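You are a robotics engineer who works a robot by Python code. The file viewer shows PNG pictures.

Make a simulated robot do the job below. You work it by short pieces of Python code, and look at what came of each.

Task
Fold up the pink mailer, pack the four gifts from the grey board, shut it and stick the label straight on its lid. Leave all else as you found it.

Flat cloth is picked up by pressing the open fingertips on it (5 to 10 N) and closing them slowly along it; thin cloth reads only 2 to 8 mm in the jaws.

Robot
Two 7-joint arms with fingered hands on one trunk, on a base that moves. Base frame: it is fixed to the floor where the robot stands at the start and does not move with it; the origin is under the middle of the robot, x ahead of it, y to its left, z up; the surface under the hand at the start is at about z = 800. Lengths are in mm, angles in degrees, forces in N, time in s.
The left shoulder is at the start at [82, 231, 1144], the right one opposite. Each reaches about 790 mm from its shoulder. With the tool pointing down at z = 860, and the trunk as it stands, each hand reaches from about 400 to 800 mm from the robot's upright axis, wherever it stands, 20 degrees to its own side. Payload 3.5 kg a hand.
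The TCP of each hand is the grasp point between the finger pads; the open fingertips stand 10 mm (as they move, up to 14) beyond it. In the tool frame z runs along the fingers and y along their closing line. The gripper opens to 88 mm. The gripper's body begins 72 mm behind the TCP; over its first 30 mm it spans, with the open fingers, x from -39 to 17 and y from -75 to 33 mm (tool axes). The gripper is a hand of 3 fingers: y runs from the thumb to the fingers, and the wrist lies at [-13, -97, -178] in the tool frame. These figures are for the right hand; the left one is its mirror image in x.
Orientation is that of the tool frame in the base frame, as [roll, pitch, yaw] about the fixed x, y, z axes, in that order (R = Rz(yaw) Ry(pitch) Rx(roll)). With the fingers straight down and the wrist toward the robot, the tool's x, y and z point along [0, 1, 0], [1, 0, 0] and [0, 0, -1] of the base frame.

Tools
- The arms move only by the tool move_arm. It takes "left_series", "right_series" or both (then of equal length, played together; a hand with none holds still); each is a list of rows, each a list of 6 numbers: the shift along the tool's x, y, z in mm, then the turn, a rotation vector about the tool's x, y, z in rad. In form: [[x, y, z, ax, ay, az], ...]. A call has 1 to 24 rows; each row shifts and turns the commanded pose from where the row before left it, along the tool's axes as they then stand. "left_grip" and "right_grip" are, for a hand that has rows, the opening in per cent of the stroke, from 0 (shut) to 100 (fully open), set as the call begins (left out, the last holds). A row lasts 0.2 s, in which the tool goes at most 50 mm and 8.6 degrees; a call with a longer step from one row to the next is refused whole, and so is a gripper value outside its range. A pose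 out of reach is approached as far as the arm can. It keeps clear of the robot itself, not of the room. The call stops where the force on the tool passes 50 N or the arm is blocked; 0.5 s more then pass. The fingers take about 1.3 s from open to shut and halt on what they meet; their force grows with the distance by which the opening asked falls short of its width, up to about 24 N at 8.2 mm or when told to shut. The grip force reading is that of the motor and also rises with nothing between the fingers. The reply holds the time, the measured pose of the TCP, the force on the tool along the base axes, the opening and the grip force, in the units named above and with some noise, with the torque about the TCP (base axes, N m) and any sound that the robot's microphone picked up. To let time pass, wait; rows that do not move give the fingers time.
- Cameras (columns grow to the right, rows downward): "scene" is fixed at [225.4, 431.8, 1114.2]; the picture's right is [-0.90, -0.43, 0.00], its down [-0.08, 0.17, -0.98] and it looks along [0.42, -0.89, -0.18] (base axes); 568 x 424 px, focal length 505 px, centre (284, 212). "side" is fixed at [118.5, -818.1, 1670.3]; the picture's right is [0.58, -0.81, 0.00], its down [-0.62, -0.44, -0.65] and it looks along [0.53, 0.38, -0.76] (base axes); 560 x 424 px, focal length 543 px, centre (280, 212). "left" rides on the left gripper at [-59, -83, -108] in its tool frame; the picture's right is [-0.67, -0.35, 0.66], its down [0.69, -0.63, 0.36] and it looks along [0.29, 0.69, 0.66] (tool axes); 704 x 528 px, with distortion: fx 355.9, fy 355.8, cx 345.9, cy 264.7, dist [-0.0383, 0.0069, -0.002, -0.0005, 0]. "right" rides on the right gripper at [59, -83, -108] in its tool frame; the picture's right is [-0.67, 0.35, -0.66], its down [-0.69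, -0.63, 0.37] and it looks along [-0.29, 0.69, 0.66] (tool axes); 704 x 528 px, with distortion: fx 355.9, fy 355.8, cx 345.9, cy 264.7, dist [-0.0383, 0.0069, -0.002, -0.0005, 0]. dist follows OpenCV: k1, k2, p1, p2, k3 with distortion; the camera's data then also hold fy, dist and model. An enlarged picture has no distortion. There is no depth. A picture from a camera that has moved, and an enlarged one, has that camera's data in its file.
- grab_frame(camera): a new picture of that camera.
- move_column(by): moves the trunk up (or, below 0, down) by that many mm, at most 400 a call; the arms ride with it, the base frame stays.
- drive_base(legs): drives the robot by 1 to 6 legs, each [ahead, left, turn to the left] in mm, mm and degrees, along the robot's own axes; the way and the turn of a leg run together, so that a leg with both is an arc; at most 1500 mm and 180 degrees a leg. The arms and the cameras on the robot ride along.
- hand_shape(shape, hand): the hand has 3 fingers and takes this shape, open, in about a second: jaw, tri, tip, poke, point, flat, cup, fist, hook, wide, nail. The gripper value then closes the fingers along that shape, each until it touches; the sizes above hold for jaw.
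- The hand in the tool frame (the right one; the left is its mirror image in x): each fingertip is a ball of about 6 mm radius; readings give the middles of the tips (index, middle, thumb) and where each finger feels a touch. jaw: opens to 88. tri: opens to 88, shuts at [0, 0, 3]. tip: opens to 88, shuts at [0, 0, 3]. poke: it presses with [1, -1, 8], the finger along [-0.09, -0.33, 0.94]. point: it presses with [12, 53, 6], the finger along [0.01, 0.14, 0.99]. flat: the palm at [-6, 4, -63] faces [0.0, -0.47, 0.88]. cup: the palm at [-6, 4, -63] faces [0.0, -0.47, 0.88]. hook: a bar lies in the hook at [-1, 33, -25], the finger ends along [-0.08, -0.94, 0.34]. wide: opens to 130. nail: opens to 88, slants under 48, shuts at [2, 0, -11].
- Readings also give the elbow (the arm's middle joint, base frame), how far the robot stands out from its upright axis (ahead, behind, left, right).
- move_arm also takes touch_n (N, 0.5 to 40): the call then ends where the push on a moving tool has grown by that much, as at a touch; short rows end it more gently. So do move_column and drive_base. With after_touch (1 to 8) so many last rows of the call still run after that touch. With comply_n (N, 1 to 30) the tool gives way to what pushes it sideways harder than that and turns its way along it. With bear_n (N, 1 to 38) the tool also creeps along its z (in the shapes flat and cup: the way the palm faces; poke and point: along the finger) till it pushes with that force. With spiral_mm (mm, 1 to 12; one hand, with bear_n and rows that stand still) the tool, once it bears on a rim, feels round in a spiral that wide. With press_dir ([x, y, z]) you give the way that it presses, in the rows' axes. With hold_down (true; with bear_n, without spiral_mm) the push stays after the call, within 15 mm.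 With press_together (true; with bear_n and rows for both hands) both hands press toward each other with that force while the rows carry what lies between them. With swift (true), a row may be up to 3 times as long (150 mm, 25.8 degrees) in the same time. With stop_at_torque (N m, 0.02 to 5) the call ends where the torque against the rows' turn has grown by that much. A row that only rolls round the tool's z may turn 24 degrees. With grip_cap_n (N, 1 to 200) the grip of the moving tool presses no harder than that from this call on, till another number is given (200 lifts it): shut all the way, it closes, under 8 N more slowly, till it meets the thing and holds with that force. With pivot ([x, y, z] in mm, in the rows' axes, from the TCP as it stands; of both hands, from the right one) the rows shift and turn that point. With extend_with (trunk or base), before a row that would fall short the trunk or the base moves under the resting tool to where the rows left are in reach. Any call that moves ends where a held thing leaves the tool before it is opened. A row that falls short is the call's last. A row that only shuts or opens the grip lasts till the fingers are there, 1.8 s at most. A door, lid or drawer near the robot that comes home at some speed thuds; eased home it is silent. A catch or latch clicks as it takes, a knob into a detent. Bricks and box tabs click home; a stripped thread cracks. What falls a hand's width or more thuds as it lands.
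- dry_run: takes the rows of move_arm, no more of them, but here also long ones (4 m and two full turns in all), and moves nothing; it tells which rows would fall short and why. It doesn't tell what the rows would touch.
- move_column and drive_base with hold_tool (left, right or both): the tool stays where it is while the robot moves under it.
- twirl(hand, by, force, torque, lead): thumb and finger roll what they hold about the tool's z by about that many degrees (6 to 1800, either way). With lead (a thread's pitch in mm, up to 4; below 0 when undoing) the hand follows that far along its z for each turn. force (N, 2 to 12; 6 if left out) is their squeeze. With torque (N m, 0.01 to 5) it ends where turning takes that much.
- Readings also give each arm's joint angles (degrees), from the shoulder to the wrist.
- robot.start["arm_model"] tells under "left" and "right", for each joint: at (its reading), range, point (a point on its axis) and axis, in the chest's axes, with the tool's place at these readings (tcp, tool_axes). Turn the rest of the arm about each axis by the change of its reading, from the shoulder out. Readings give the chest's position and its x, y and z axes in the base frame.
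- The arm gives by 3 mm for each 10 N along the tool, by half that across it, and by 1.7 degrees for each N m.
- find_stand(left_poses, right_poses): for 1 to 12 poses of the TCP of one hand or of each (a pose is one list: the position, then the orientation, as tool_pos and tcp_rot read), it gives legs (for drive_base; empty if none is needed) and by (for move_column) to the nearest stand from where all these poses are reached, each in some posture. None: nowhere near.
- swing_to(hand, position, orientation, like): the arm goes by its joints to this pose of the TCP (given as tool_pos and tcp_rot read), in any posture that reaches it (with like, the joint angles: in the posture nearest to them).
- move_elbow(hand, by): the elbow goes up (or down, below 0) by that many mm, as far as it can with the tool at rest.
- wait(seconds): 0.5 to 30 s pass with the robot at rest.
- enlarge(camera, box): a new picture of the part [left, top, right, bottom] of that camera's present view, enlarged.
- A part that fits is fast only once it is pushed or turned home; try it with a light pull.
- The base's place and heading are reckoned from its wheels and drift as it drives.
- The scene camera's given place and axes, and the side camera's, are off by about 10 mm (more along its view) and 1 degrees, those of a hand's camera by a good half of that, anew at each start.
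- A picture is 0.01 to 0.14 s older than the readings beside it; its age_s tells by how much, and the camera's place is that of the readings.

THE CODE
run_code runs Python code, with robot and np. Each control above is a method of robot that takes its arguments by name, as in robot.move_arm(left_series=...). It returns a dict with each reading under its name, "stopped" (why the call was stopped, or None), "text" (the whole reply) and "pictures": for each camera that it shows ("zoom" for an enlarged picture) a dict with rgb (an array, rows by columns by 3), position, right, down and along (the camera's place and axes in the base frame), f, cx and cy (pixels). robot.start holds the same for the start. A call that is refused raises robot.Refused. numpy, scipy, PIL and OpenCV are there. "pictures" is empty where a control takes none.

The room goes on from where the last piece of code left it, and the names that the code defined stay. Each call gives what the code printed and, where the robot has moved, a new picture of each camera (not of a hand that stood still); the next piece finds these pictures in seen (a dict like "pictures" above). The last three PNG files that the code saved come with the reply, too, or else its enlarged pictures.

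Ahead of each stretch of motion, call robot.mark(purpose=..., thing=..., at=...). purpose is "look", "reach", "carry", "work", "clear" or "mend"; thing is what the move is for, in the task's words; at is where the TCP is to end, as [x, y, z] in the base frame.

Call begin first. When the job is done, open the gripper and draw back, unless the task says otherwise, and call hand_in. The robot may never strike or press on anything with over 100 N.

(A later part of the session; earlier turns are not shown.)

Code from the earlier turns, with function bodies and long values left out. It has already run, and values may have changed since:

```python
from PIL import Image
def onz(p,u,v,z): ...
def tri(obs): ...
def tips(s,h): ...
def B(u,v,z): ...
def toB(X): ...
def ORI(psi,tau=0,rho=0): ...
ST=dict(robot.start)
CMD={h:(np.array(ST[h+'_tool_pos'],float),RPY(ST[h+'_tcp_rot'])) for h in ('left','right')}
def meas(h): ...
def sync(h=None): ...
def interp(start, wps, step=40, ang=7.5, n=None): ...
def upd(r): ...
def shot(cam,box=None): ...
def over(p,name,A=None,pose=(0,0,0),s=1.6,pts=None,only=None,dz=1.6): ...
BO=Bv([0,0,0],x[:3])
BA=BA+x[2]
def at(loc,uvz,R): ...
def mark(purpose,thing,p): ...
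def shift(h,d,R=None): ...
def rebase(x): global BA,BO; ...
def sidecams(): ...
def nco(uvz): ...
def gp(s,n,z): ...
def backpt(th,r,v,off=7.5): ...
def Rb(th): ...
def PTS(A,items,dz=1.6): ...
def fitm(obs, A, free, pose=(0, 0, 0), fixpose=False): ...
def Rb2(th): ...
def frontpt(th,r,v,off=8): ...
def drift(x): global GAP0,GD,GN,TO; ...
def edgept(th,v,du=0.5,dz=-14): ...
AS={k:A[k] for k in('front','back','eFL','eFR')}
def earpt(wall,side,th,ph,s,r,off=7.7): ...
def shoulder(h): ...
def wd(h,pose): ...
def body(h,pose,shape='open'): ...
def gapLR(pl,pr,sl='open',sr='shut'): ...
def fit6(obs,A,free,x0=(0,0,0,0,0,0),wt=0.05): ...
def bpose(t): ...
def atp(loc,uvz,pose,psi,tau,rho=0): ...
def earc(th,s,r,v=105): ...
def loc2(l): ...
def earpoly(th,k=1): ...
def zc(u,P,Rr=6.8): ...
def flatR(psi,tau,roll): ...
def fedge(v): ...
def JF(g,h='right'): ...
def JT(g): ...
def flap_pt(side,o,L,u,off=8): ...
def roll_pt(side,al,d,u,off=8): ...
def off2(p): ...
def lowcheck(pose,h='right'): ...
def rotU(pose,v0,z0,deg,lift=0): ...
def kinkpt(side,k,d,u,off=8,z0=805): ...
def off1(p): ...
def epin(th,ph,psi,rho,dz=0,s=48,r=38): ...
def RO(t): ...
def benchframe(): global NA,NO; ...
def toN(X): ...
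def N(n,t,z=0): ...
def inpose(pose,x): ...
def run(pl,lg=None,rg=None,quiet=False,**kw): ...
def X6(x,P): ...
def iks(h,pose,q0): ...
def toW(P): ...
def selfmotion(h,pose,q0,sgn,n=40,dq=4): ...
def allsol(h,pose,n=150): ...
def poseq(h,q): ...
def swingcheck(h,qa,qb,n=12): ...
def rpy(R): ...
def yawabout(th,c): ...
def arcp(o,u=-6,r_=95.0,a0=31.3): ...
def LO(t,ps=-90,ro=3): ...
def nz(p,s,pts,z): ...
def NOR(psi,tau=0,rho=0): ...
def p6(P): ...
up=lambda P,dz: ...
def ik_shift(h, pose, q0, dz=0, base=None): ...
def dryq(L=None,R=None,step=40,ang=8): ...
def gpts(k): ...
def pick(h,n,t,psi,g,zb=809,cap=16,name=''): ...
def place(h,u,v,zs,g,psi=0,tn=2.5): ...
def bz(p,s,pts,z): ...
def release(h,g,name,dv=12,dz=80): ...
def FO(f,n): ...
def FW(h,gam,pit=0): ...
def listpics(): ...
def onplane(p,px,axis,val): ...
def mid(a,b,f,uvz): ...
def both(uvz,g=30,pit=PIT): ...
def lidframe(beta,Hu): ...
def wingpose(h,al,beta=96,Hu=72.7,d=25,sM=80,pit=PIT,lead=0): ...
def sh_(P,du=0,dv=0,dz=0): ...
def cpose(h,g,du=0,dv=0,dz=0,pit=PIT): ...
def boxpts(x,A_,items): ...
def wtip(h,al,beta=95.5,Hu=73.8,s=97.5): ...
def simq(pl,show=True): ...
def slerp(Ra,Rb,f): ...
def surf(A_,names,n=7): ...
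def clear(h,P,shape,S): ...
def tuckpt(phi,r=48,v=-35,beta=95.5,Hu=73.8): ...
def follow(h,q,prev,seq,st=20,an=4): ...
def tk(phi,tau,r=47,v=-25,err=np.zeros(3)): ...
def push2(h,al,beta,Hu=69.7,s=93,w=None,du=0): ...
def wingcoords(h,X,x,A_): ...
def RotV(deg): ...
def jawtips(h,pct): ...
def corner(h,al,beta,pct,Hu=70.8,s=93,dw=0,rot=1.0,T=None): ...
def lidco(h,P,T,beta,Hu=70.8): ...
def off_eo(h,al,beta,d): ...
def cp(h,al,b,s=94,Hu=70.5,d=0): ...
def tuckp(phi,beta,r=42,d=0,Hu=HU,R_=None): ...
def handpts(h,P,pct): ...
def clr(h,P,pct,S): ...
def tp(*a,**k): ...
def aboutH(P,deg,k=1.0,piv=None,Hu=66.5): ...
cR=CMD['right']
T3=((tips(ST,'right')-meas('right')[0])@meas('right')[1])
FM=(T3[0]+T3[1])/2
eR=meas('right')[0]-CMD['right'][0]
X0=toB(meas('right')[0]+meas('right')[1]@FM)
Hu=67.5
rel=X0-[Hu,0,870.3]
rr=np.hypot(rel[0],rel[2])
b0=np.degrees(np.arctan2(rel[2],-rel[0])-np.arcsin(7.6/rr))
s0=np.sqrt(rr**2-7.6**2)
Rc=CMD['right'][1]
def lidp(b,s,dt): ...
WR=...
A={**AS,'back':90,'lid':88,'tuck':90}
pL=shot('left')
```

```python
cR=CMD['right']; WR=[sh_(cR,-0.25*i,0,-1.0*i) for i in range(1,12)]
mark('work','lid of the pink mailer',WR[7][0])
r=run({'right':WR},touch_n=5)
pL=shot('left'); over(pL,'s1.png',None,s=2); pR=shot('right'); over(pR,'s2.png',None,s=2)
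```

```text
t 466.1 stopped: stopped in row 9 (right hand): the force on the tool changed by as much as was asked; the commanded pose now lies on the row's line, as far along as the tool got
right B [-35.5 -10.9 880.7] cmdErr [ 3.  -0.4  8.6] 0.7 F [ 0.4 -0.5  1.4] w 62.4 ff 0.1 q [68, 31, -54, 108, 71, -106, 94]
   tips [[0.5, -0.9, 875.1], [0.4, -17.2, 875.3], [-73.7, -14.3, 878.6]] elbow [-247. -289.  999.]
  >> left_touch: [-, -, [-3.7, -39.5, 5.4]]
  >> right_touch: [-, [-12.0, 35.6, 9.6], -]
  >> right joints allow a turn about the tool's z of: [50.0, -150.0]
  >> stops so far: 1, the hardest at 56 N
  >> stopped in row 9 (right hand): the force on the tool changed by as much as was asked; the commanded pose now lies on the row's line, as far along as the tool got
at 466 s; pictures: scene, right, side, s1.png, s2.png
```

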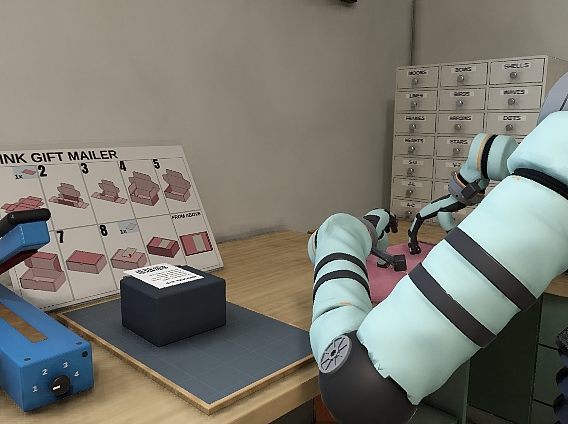

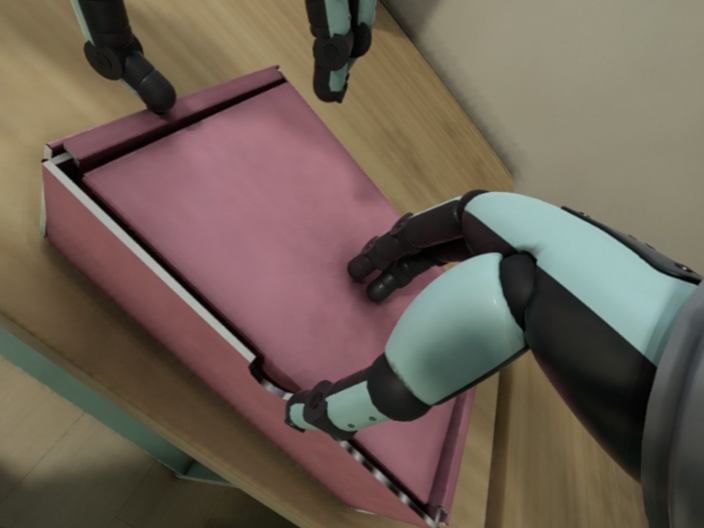

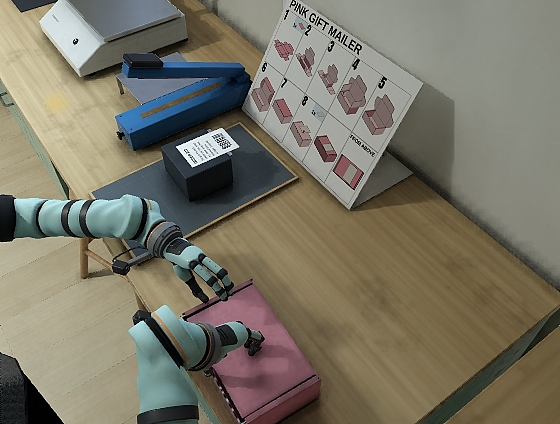

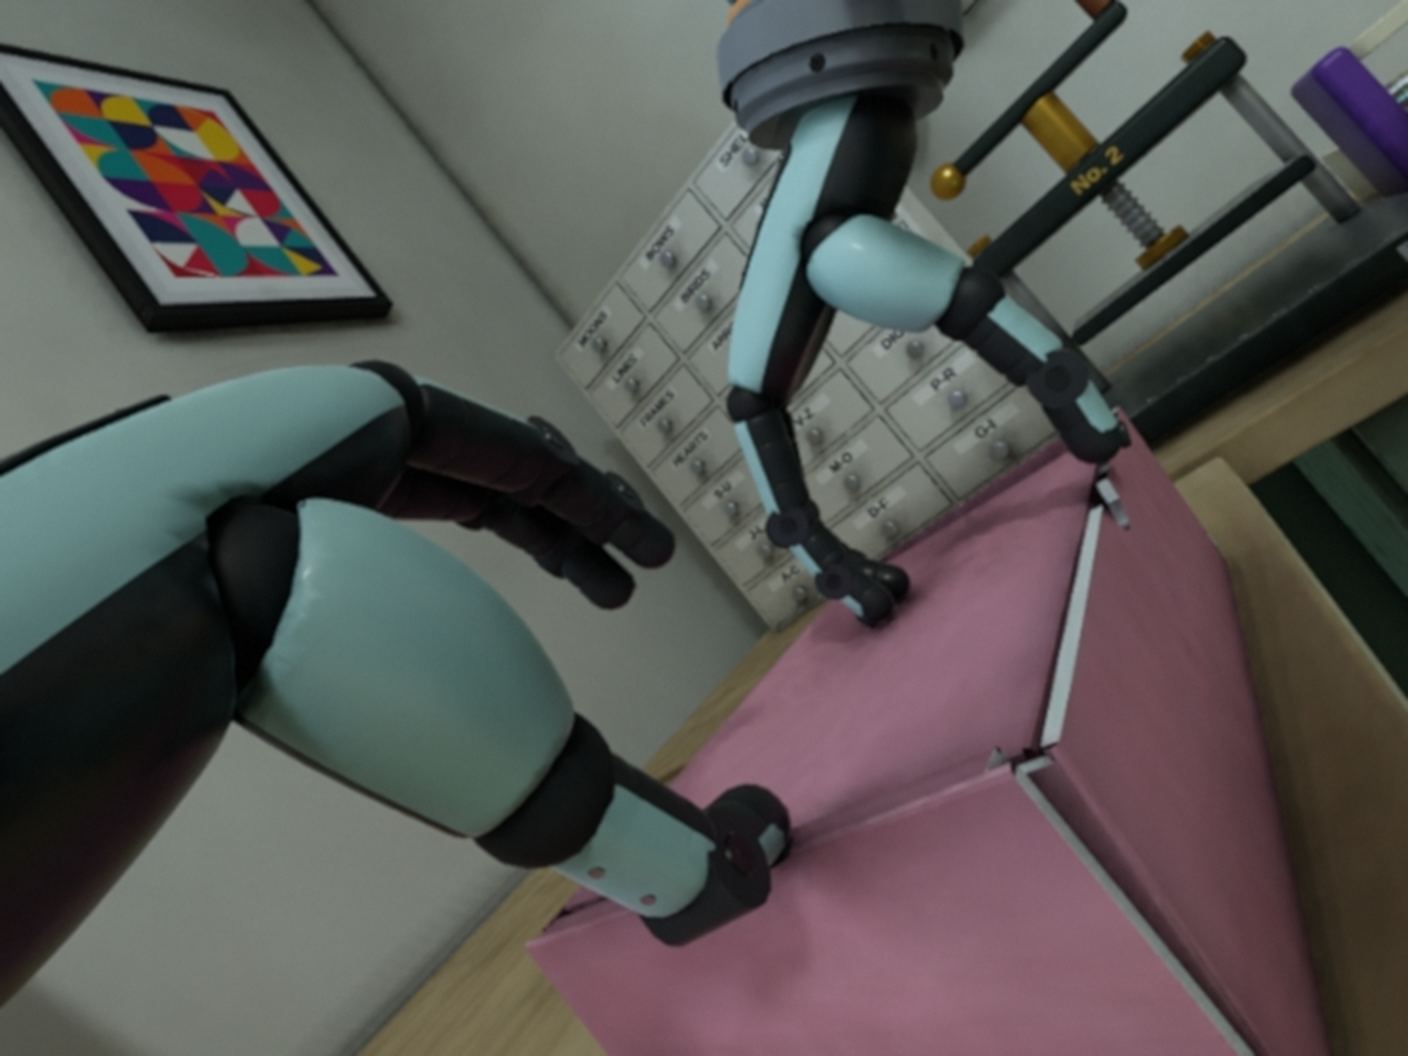

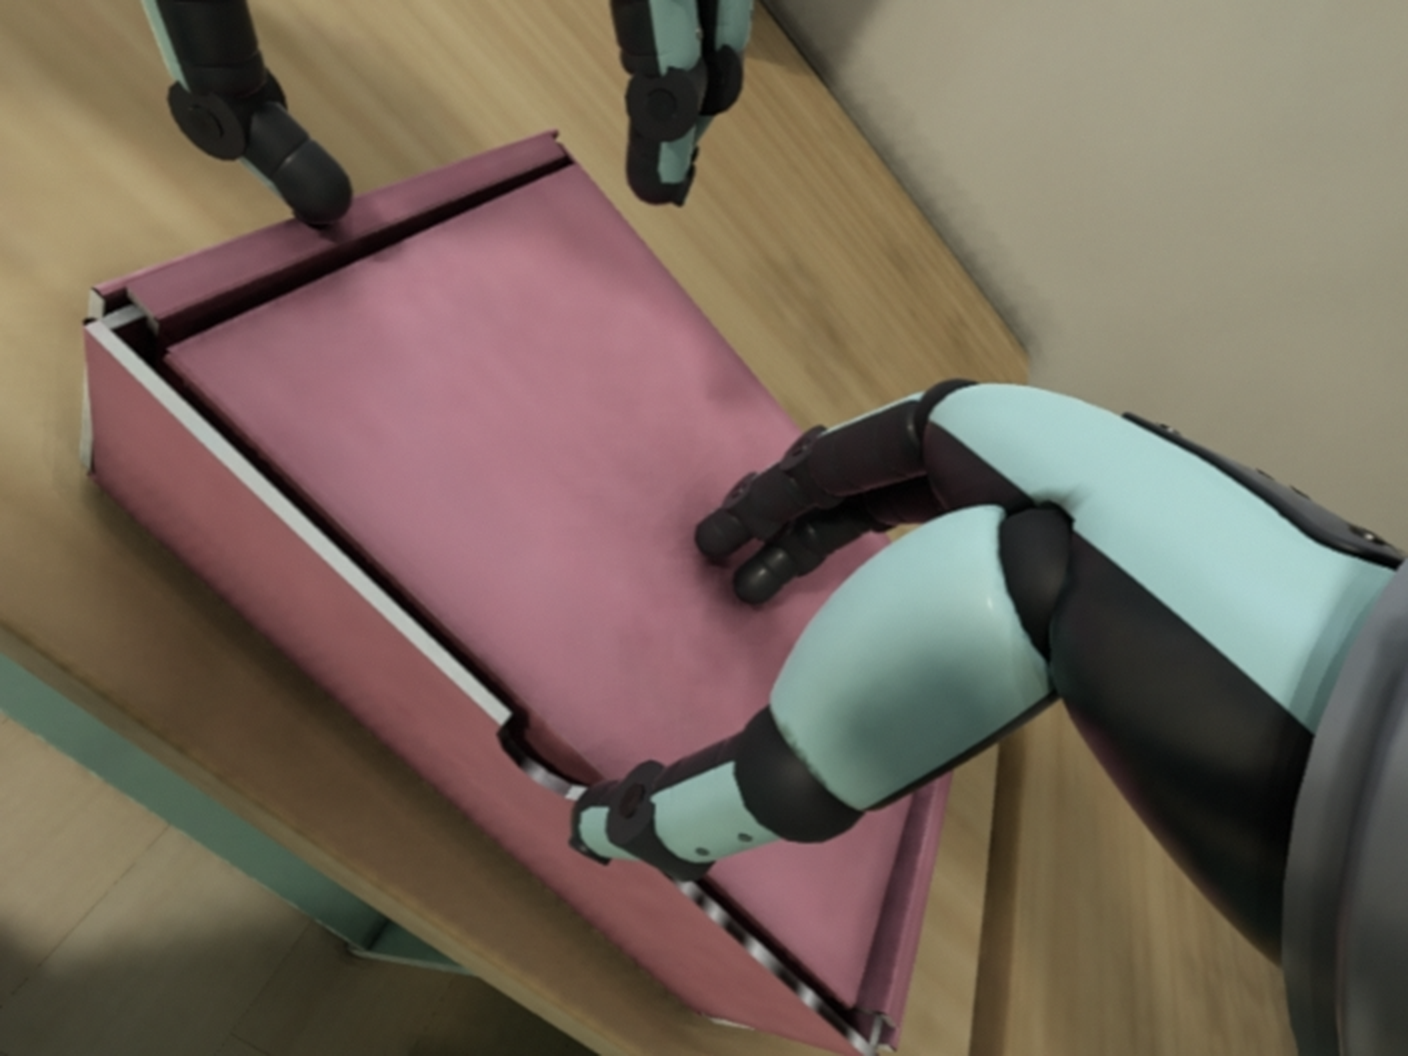

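```python
sync('right'); cR,cL=CMD['right'],CMD['left']
RLu=ORI(-25,15,-25)
WR=[sh_(cR,0,0,4),sh_(cR,0,0,12),sh_(cR,0,-3,28)]+interp(sh_(cR,0,-3,28),[(B(-40,-60,950),ORI(25,12))],n=4)
WL=[sh_(cL,0,0,4),sh_(cL,0,1,11),sh_(cL,0,4,26)]+interp(sh_(cL,0,4,26),[(B(-25,115,965),slerp(cL[1],RLu,0.65))],n=4)
pl={'left':WL,'right':WR}; o=simq(pl,False); print(o['left'][-1],o['right'][-1]); r=run({h:list(v) for h,v in pl.items()},dry=True)
if 'every row' in r['text']:
    mark('clear','lid of the pink mailer',WR[-1][0])
    r=run(pl)
    pS=shot('side',[160,230,360,424]); over(pS,'s3.png',None,s=2.2)
    pL=shot('left'); over(pL,'s1.png',None,s=2); pR=shot('right'); over(pR,'s2.png',None,s=2)
```

```text
(array([ 30.3,  48.3, -15. , 127.2,  68.5, -59.8,  46.3]), np.float64(0.03177367178270454), array([369.5, 139. , 934.9])) (array([ 60.5,  46.5, -42.2, 120. ,  68.6, -84.3,  63.2]), np.float64(0.03505139075145236), array([ 238.4, -698.9, 1012.9]))
7 every row is in reach
left fingertips at the last pose, as now bent (base frame): [[447.0, -461.0, 981.0], [460.0, -457.0, 977.0], [422.0, -405.0, 951.0]]
right fingertips at the last pose, as now bent (base frame): [[387.0, -578.0, 953.0], [385.0, -594.0, 953.0], [313.0, -582.0, 940.0]]
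t 468.1 stopped: None
left B [-26.9 116.5 966.7] cmdErr [-1.9  1.5  1.7] 0.6 F [ 0.3 -0.1 -0.2] w 54.2 ff 0.0 q [31, 51, -16, 128, 69, -58, 48]
   tips [[-5.7, 95.1, 980.4], [3.7, 103.9, 976.3], [-50.7, 132.7, 949.4]] elbow [-252.  495.  945.]
right B [-37.7 -58.5 951.3] cmdErr [2.3 1.5 1.3] 0.5 F [0.1 0.3 0.2] w 62.9 ff 0.0 q [62, 46, -42, 120, 70, -86, 64]
   tips [[-6.6, -37.3, 954.4], [-0.1, -50.6, 954.0], [-71.3, -73.6, 940.2]] elbow [-293. -359. 1012.]
  >> left joints allow a turn about the tool's z of: [270.0, -70.0]
  >> right joints allow a turn about the tool's z of: [60.0, -280.0]
  >> stops so far: 1, the hardest at 56 N
at 468 s; pictures: scene, right, left, side, s3.png, s1.png, s2.png
```

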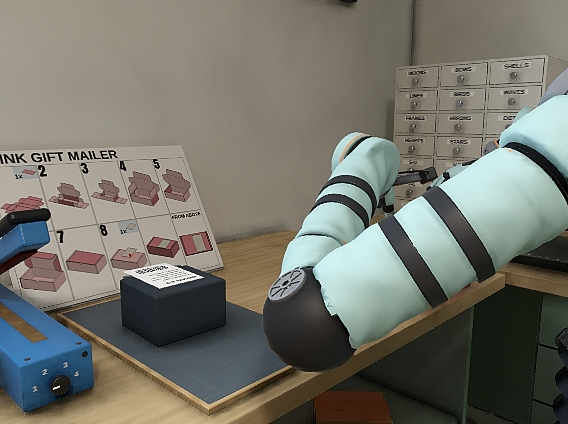

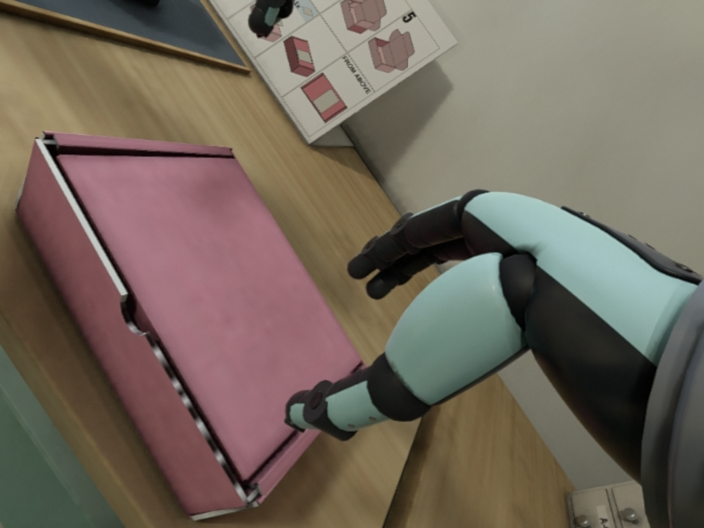

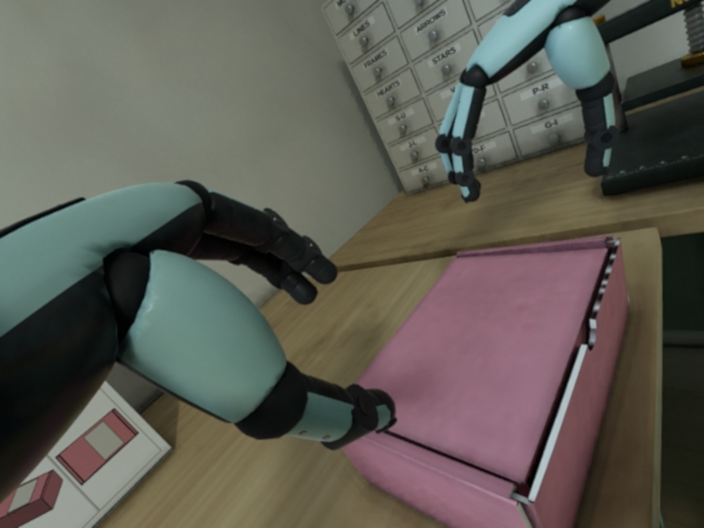

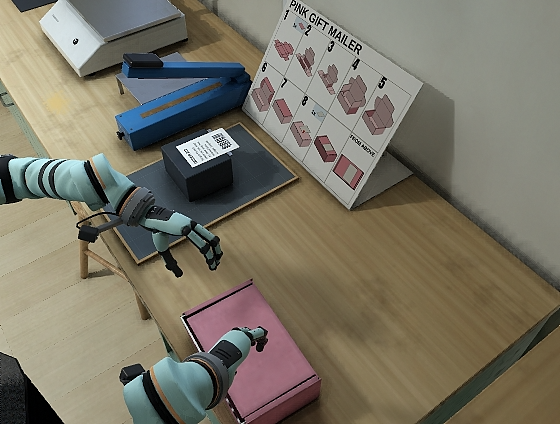

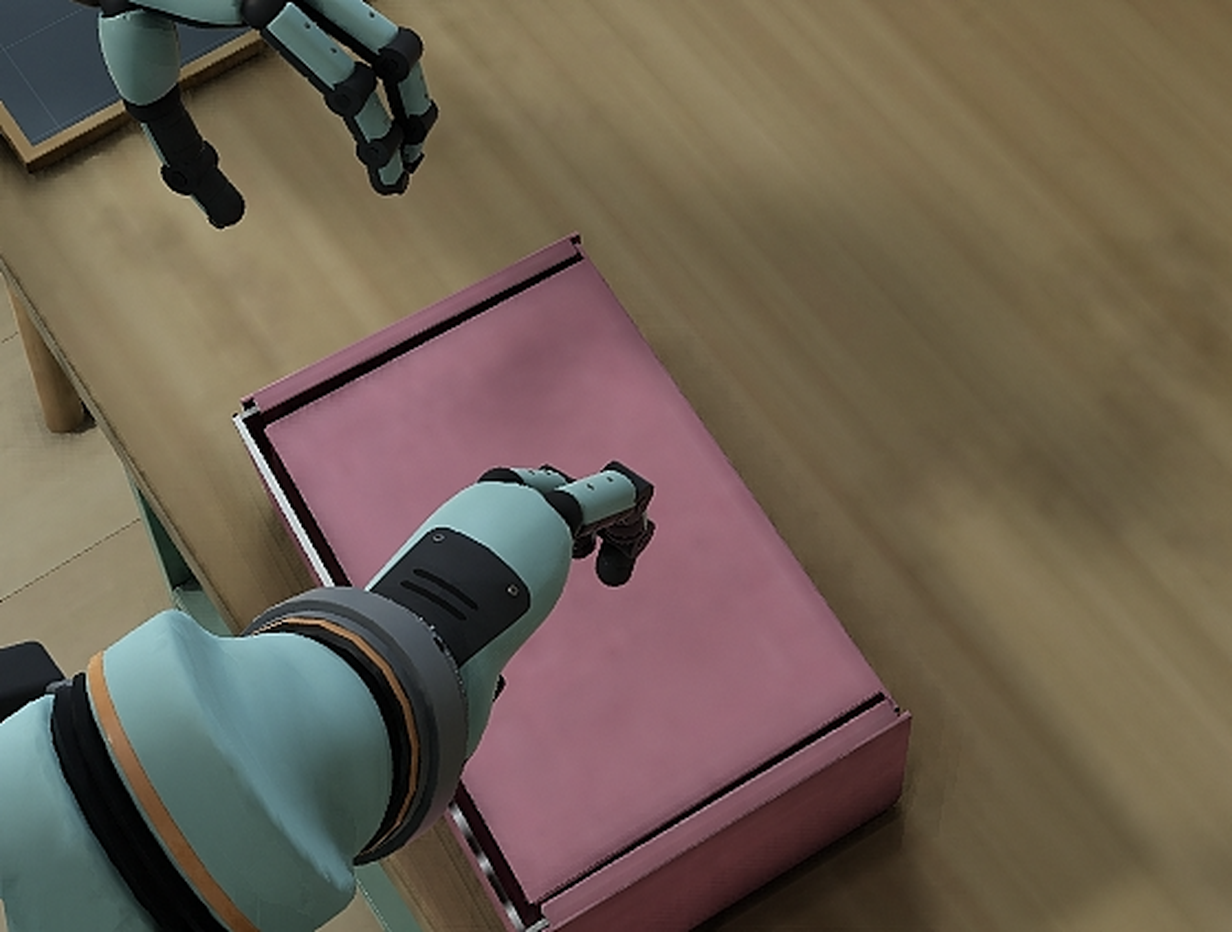

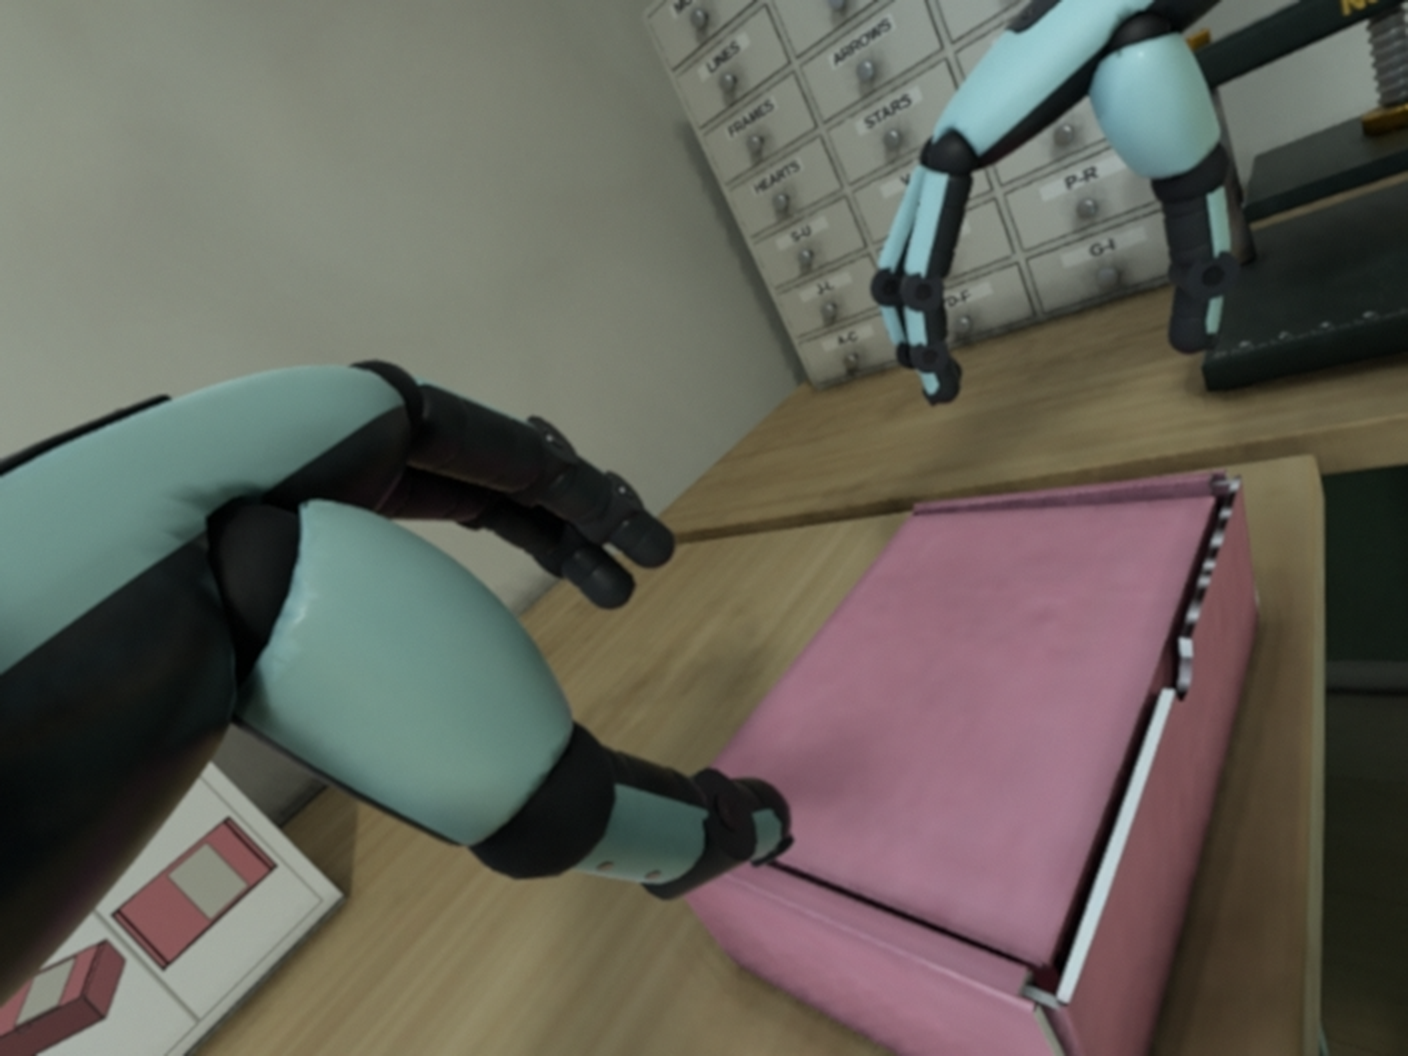

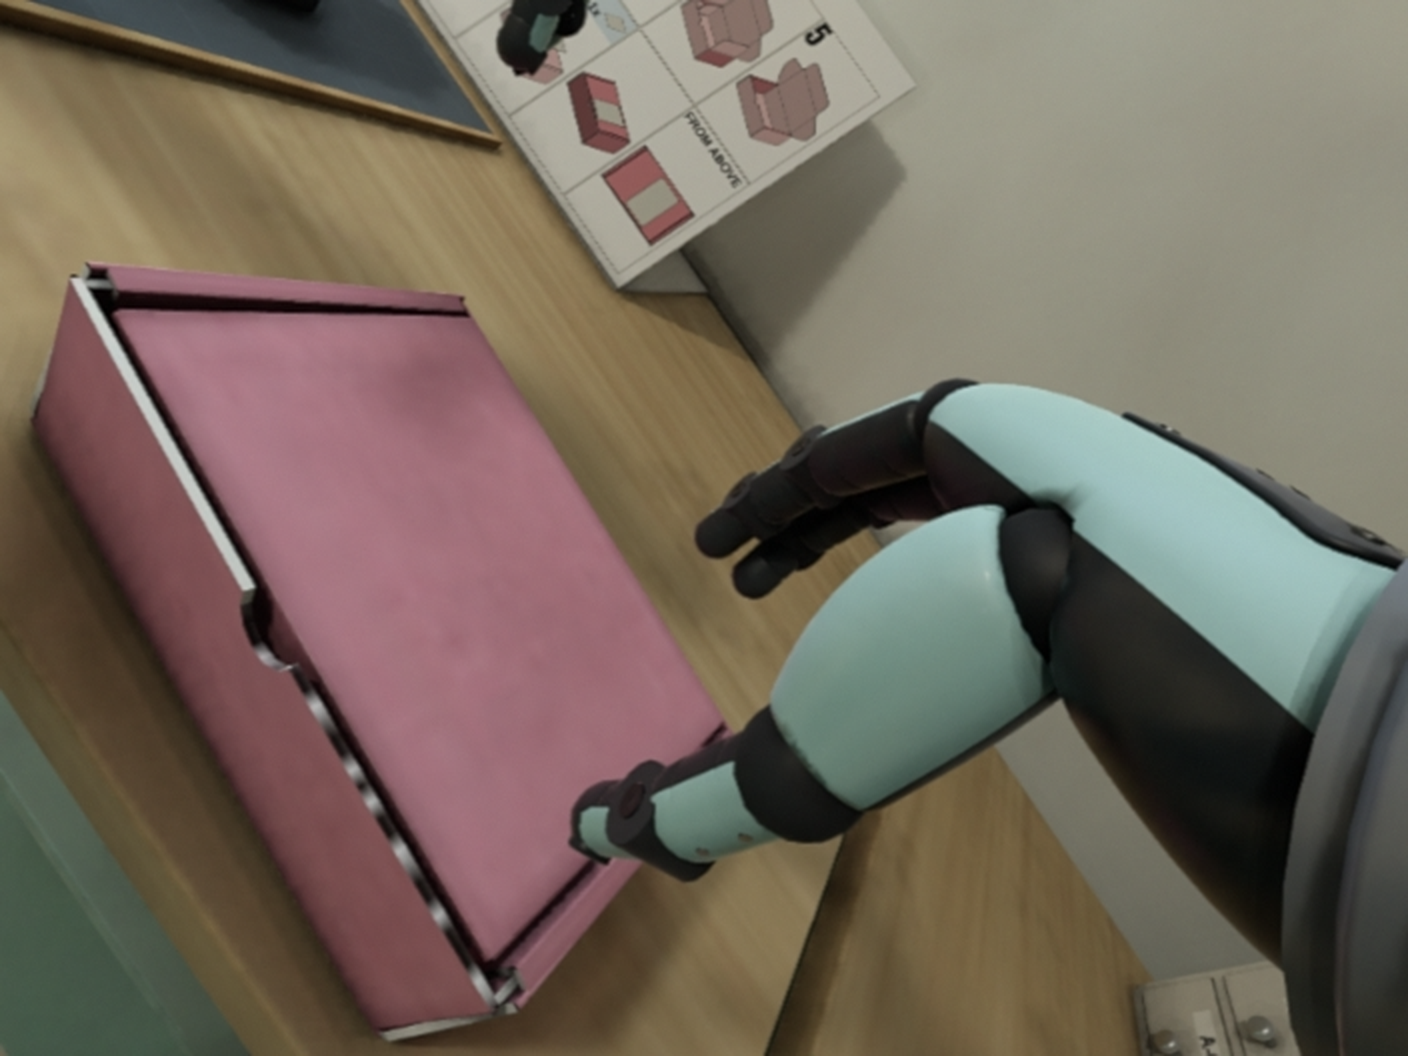

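```python
LC4={}
for nm,l in [('FL',[(pS,266/2.2,428/2.2),(pR,113/2,310/2),(pL,1050/2,965/2)]),('BL',[(pS,582/2.2,260/2.2),(pR,467/2,316/2)]),('BR',[(pS,882/2.2,692/2.2),(pR,722/2,722/2),(pL,916/2,514/2)]),('FR',[(pS,533/2.2,903/2.2),(pR,490/2,963/2),(pL,1212/2,497/2)])]:
    X,e=tri(l); LC4[nm]=X; print(nm,toB(X).round(1),np.round(e,1),[toB(onz(p_,a,b,870.5 if nm[0]=='B' else 868.5))[:2].round(1).tolist() for p_,a,b in l])
qS=shot('side',[165,115,250,195]); qC=shot('scene',[110,250,235,350])
over(qS,'s1.png',None,s=2); over(qC,'s2.png',None,s=2)
print('box',toN(B(0,0,0)).round(0),BA-NA,'base',toN([*ST['robot x, y, heading'][:2],0]).round(0),ST['robot x, y, heading'][2]-NA, ST['trunk travel left (down, up)'])
```

```text
FL [-63.6  95.3 867.4] [0.6 1.1 0.9] [[-63.8, 93.9], [-63.1, 95.4], [-65.1, 96.2]]
BL [ 63.5  98.4 872.7] [0.4 0.4] [[64.1, 99.2], [66.6, 100.9]]
BR [ 70.2 -96.1 871.4] [0.5 1.  0.7] [[70.5, -96.3], [72.8, -95.8], [70.3, -97.1]]
FR [-57.5 -99.  866.5] [0.9 0.6 0.6] [[-58.7, -99.8], [-58.1, -98.8], [-58.1, -95.2]]
box [ 571. -372.    0.] -5.844124595414428 base [  54. -233.    0.] -16.44183973324672 [-201.0, 254.0]
at 468 s; pictures: s1.png, s2.png
```

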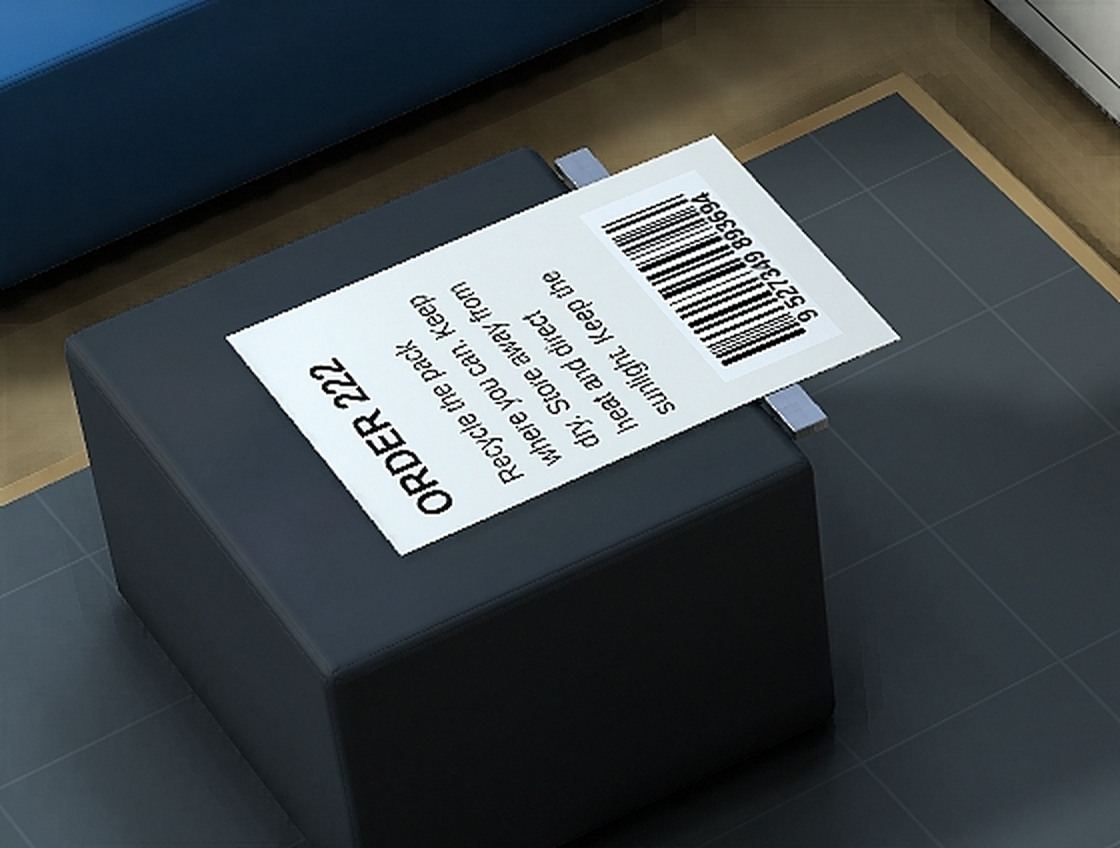

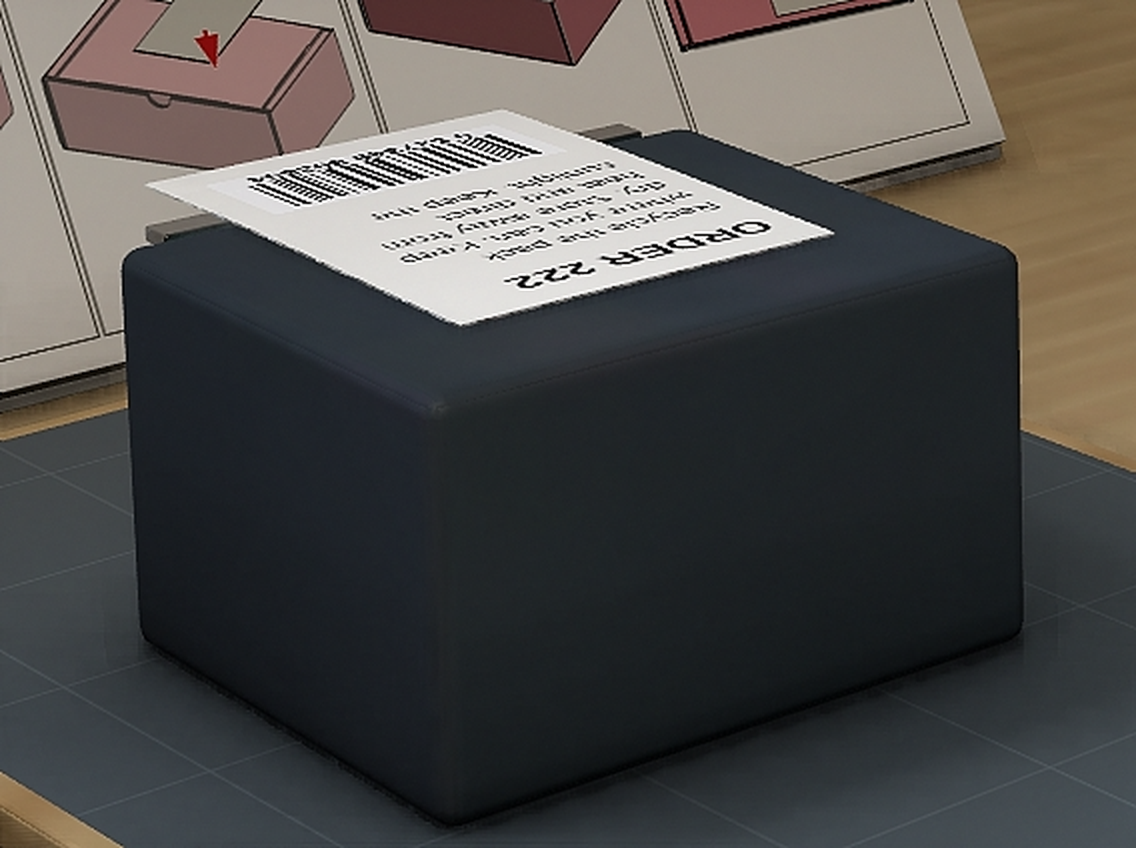

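```python
import inspect
obsS={'NL':(226,336),'FL':(713,135),'FR':(901,338),'NR':(401,556)}
obsC={'FL':(146,185),'FR':(502,110),'NR':(835,234),'NL':(458,326)}
LB={}
for k in obsS:
    X,e=tri([(qS,obsS[k][0]/2,obsS[k][1]/2),(qC,obsC[k][0]/2,obsC[k][1]/2)])
    LB[k]=X; print(k,toN(X).round(1),np.round(e,1))
for a,b in [('NL','FL'),('FL','FR'),('FR','NR'),('NR','NL')]: print(a,b,np.linalg.norm(LB[a]-LB[b]).round(1))
print(NA,NO,BA,BO)
print({k:toN(v).round(1) for k,v in LC4.items()})
p1=shot('side'); p2=shot('scene')
Image.fromarray(np.asarray(p1['rgb']).astype(np.uint8)).resize((1120,848),Image.LANCZOS).save('a.png')
Image.fromarray(np.asarray(p2['rgb']).astype(np.uint8)).resize((1136,848),Image.LANCZOS).save('b.png')
Image.fromarray(np.asarray(qS['rgb']).astype(np.uint8)).resize((qS['rgb'].shape[1]*2,qS['rgb'].shape[0]*2),Image.LANCZOS).save('c.png')
```

```text
NL [700.7 100.  885. ] [0.1 0.1]
FL [814.   95.9 884.5] [0.1 0.1]
FR [812.1  20.2 884.3] [0. 0.]
NR [698.   23.9 884.9] [0. 0.]
NL FL 113.4
FL FR 75.7
FR NR 114.1
NR NL 76.2
-20.258160266753283 [ 3.9 -0.1  0. ] -26.10228486216771 [ 410.6 -546.8    0. ]
{'FL': array([ 517.3, -270.8,  867.4]), 'BL': array([ 644. , -280.7,  872.7]), 'BR': array([ 631. , -474.9,  871.4]), 'FR': array([ 503.6, -464.8,  866.5])}
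at 468 s; pictures: a.png, b.png, c.png
```

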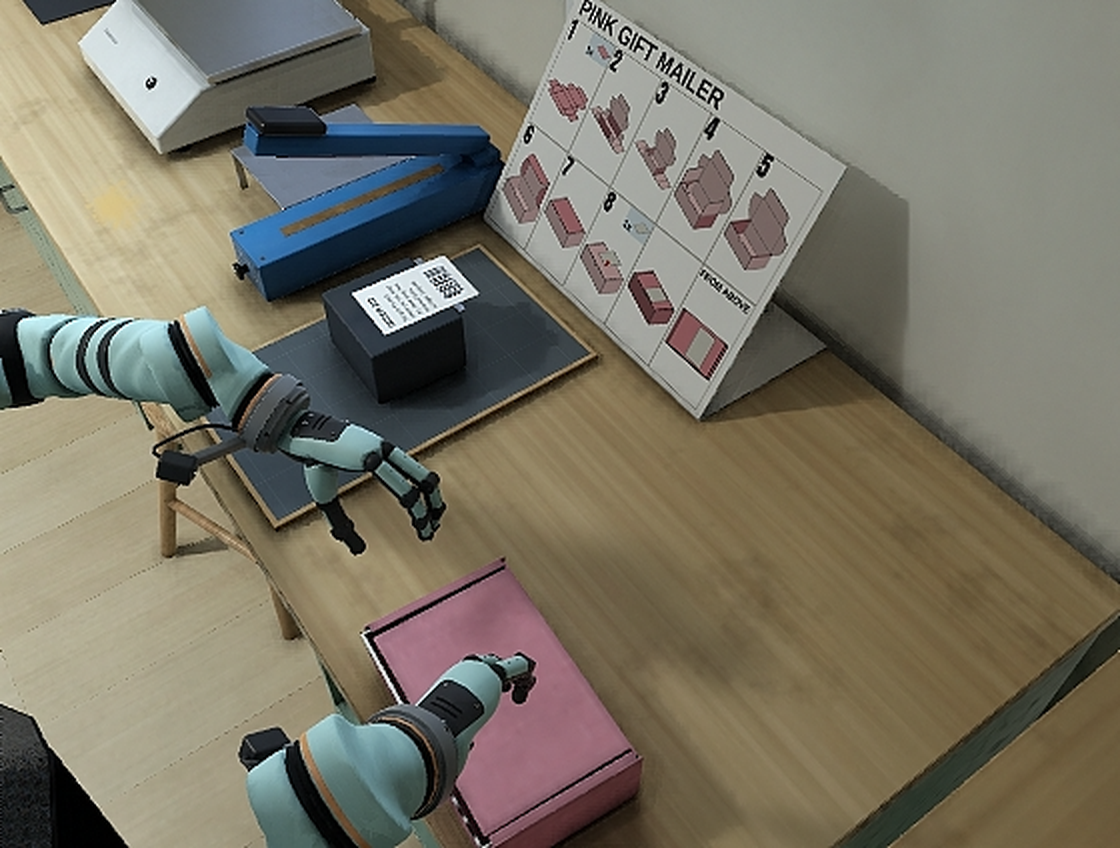

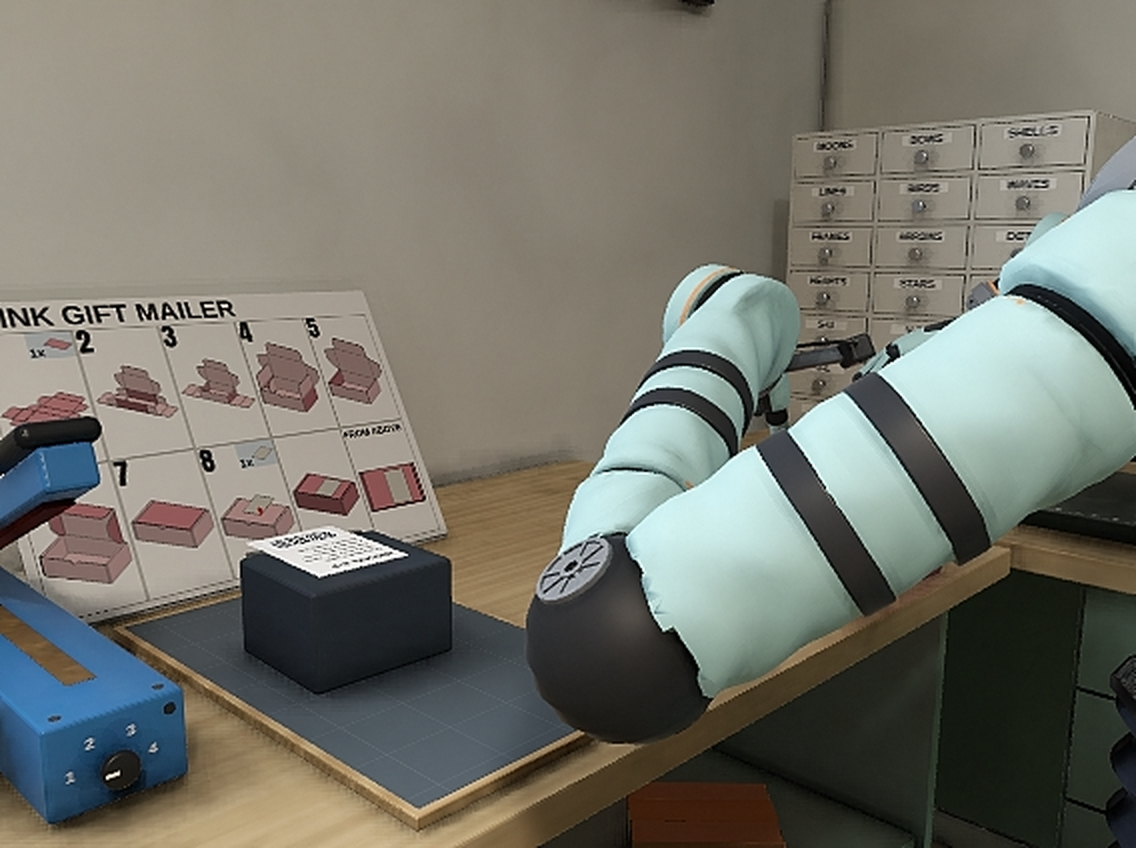

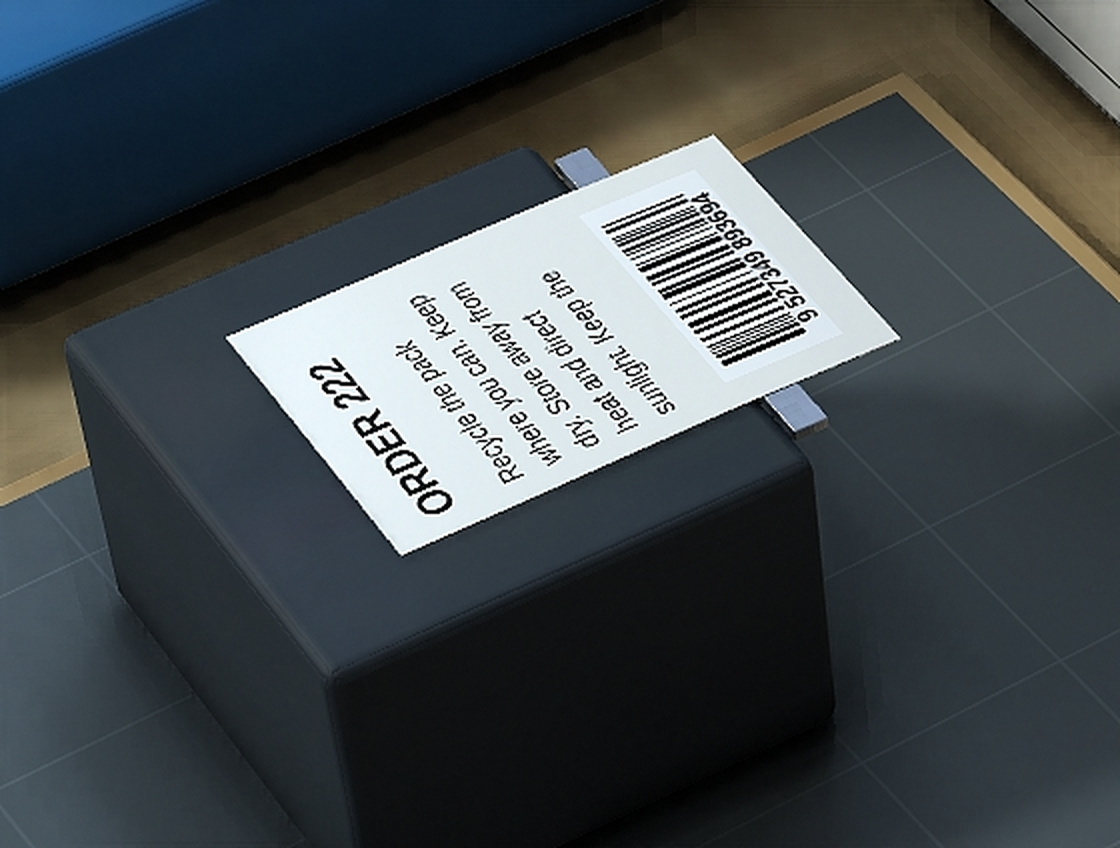

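```python
def sv(p,name,s=2):
    a=np.asarray(p['rgb']).astype(np.uint8); Image.fromarray(a).resize((int(a.shape[1]*s),int(a.shape[0]*s)),Image.LANCZOS).save(name)
z1=shot('scene',[105,205,225,295]); sv(z1,'a.png')
z2=shot('side',[280,100,390,200]); sv(z2,'b.png')
z3=shot('scene',[110,250,235,350]); sv(z3,'c.png')
```

```text
at 468 s; pictures: a.png, b.png, c.png
```

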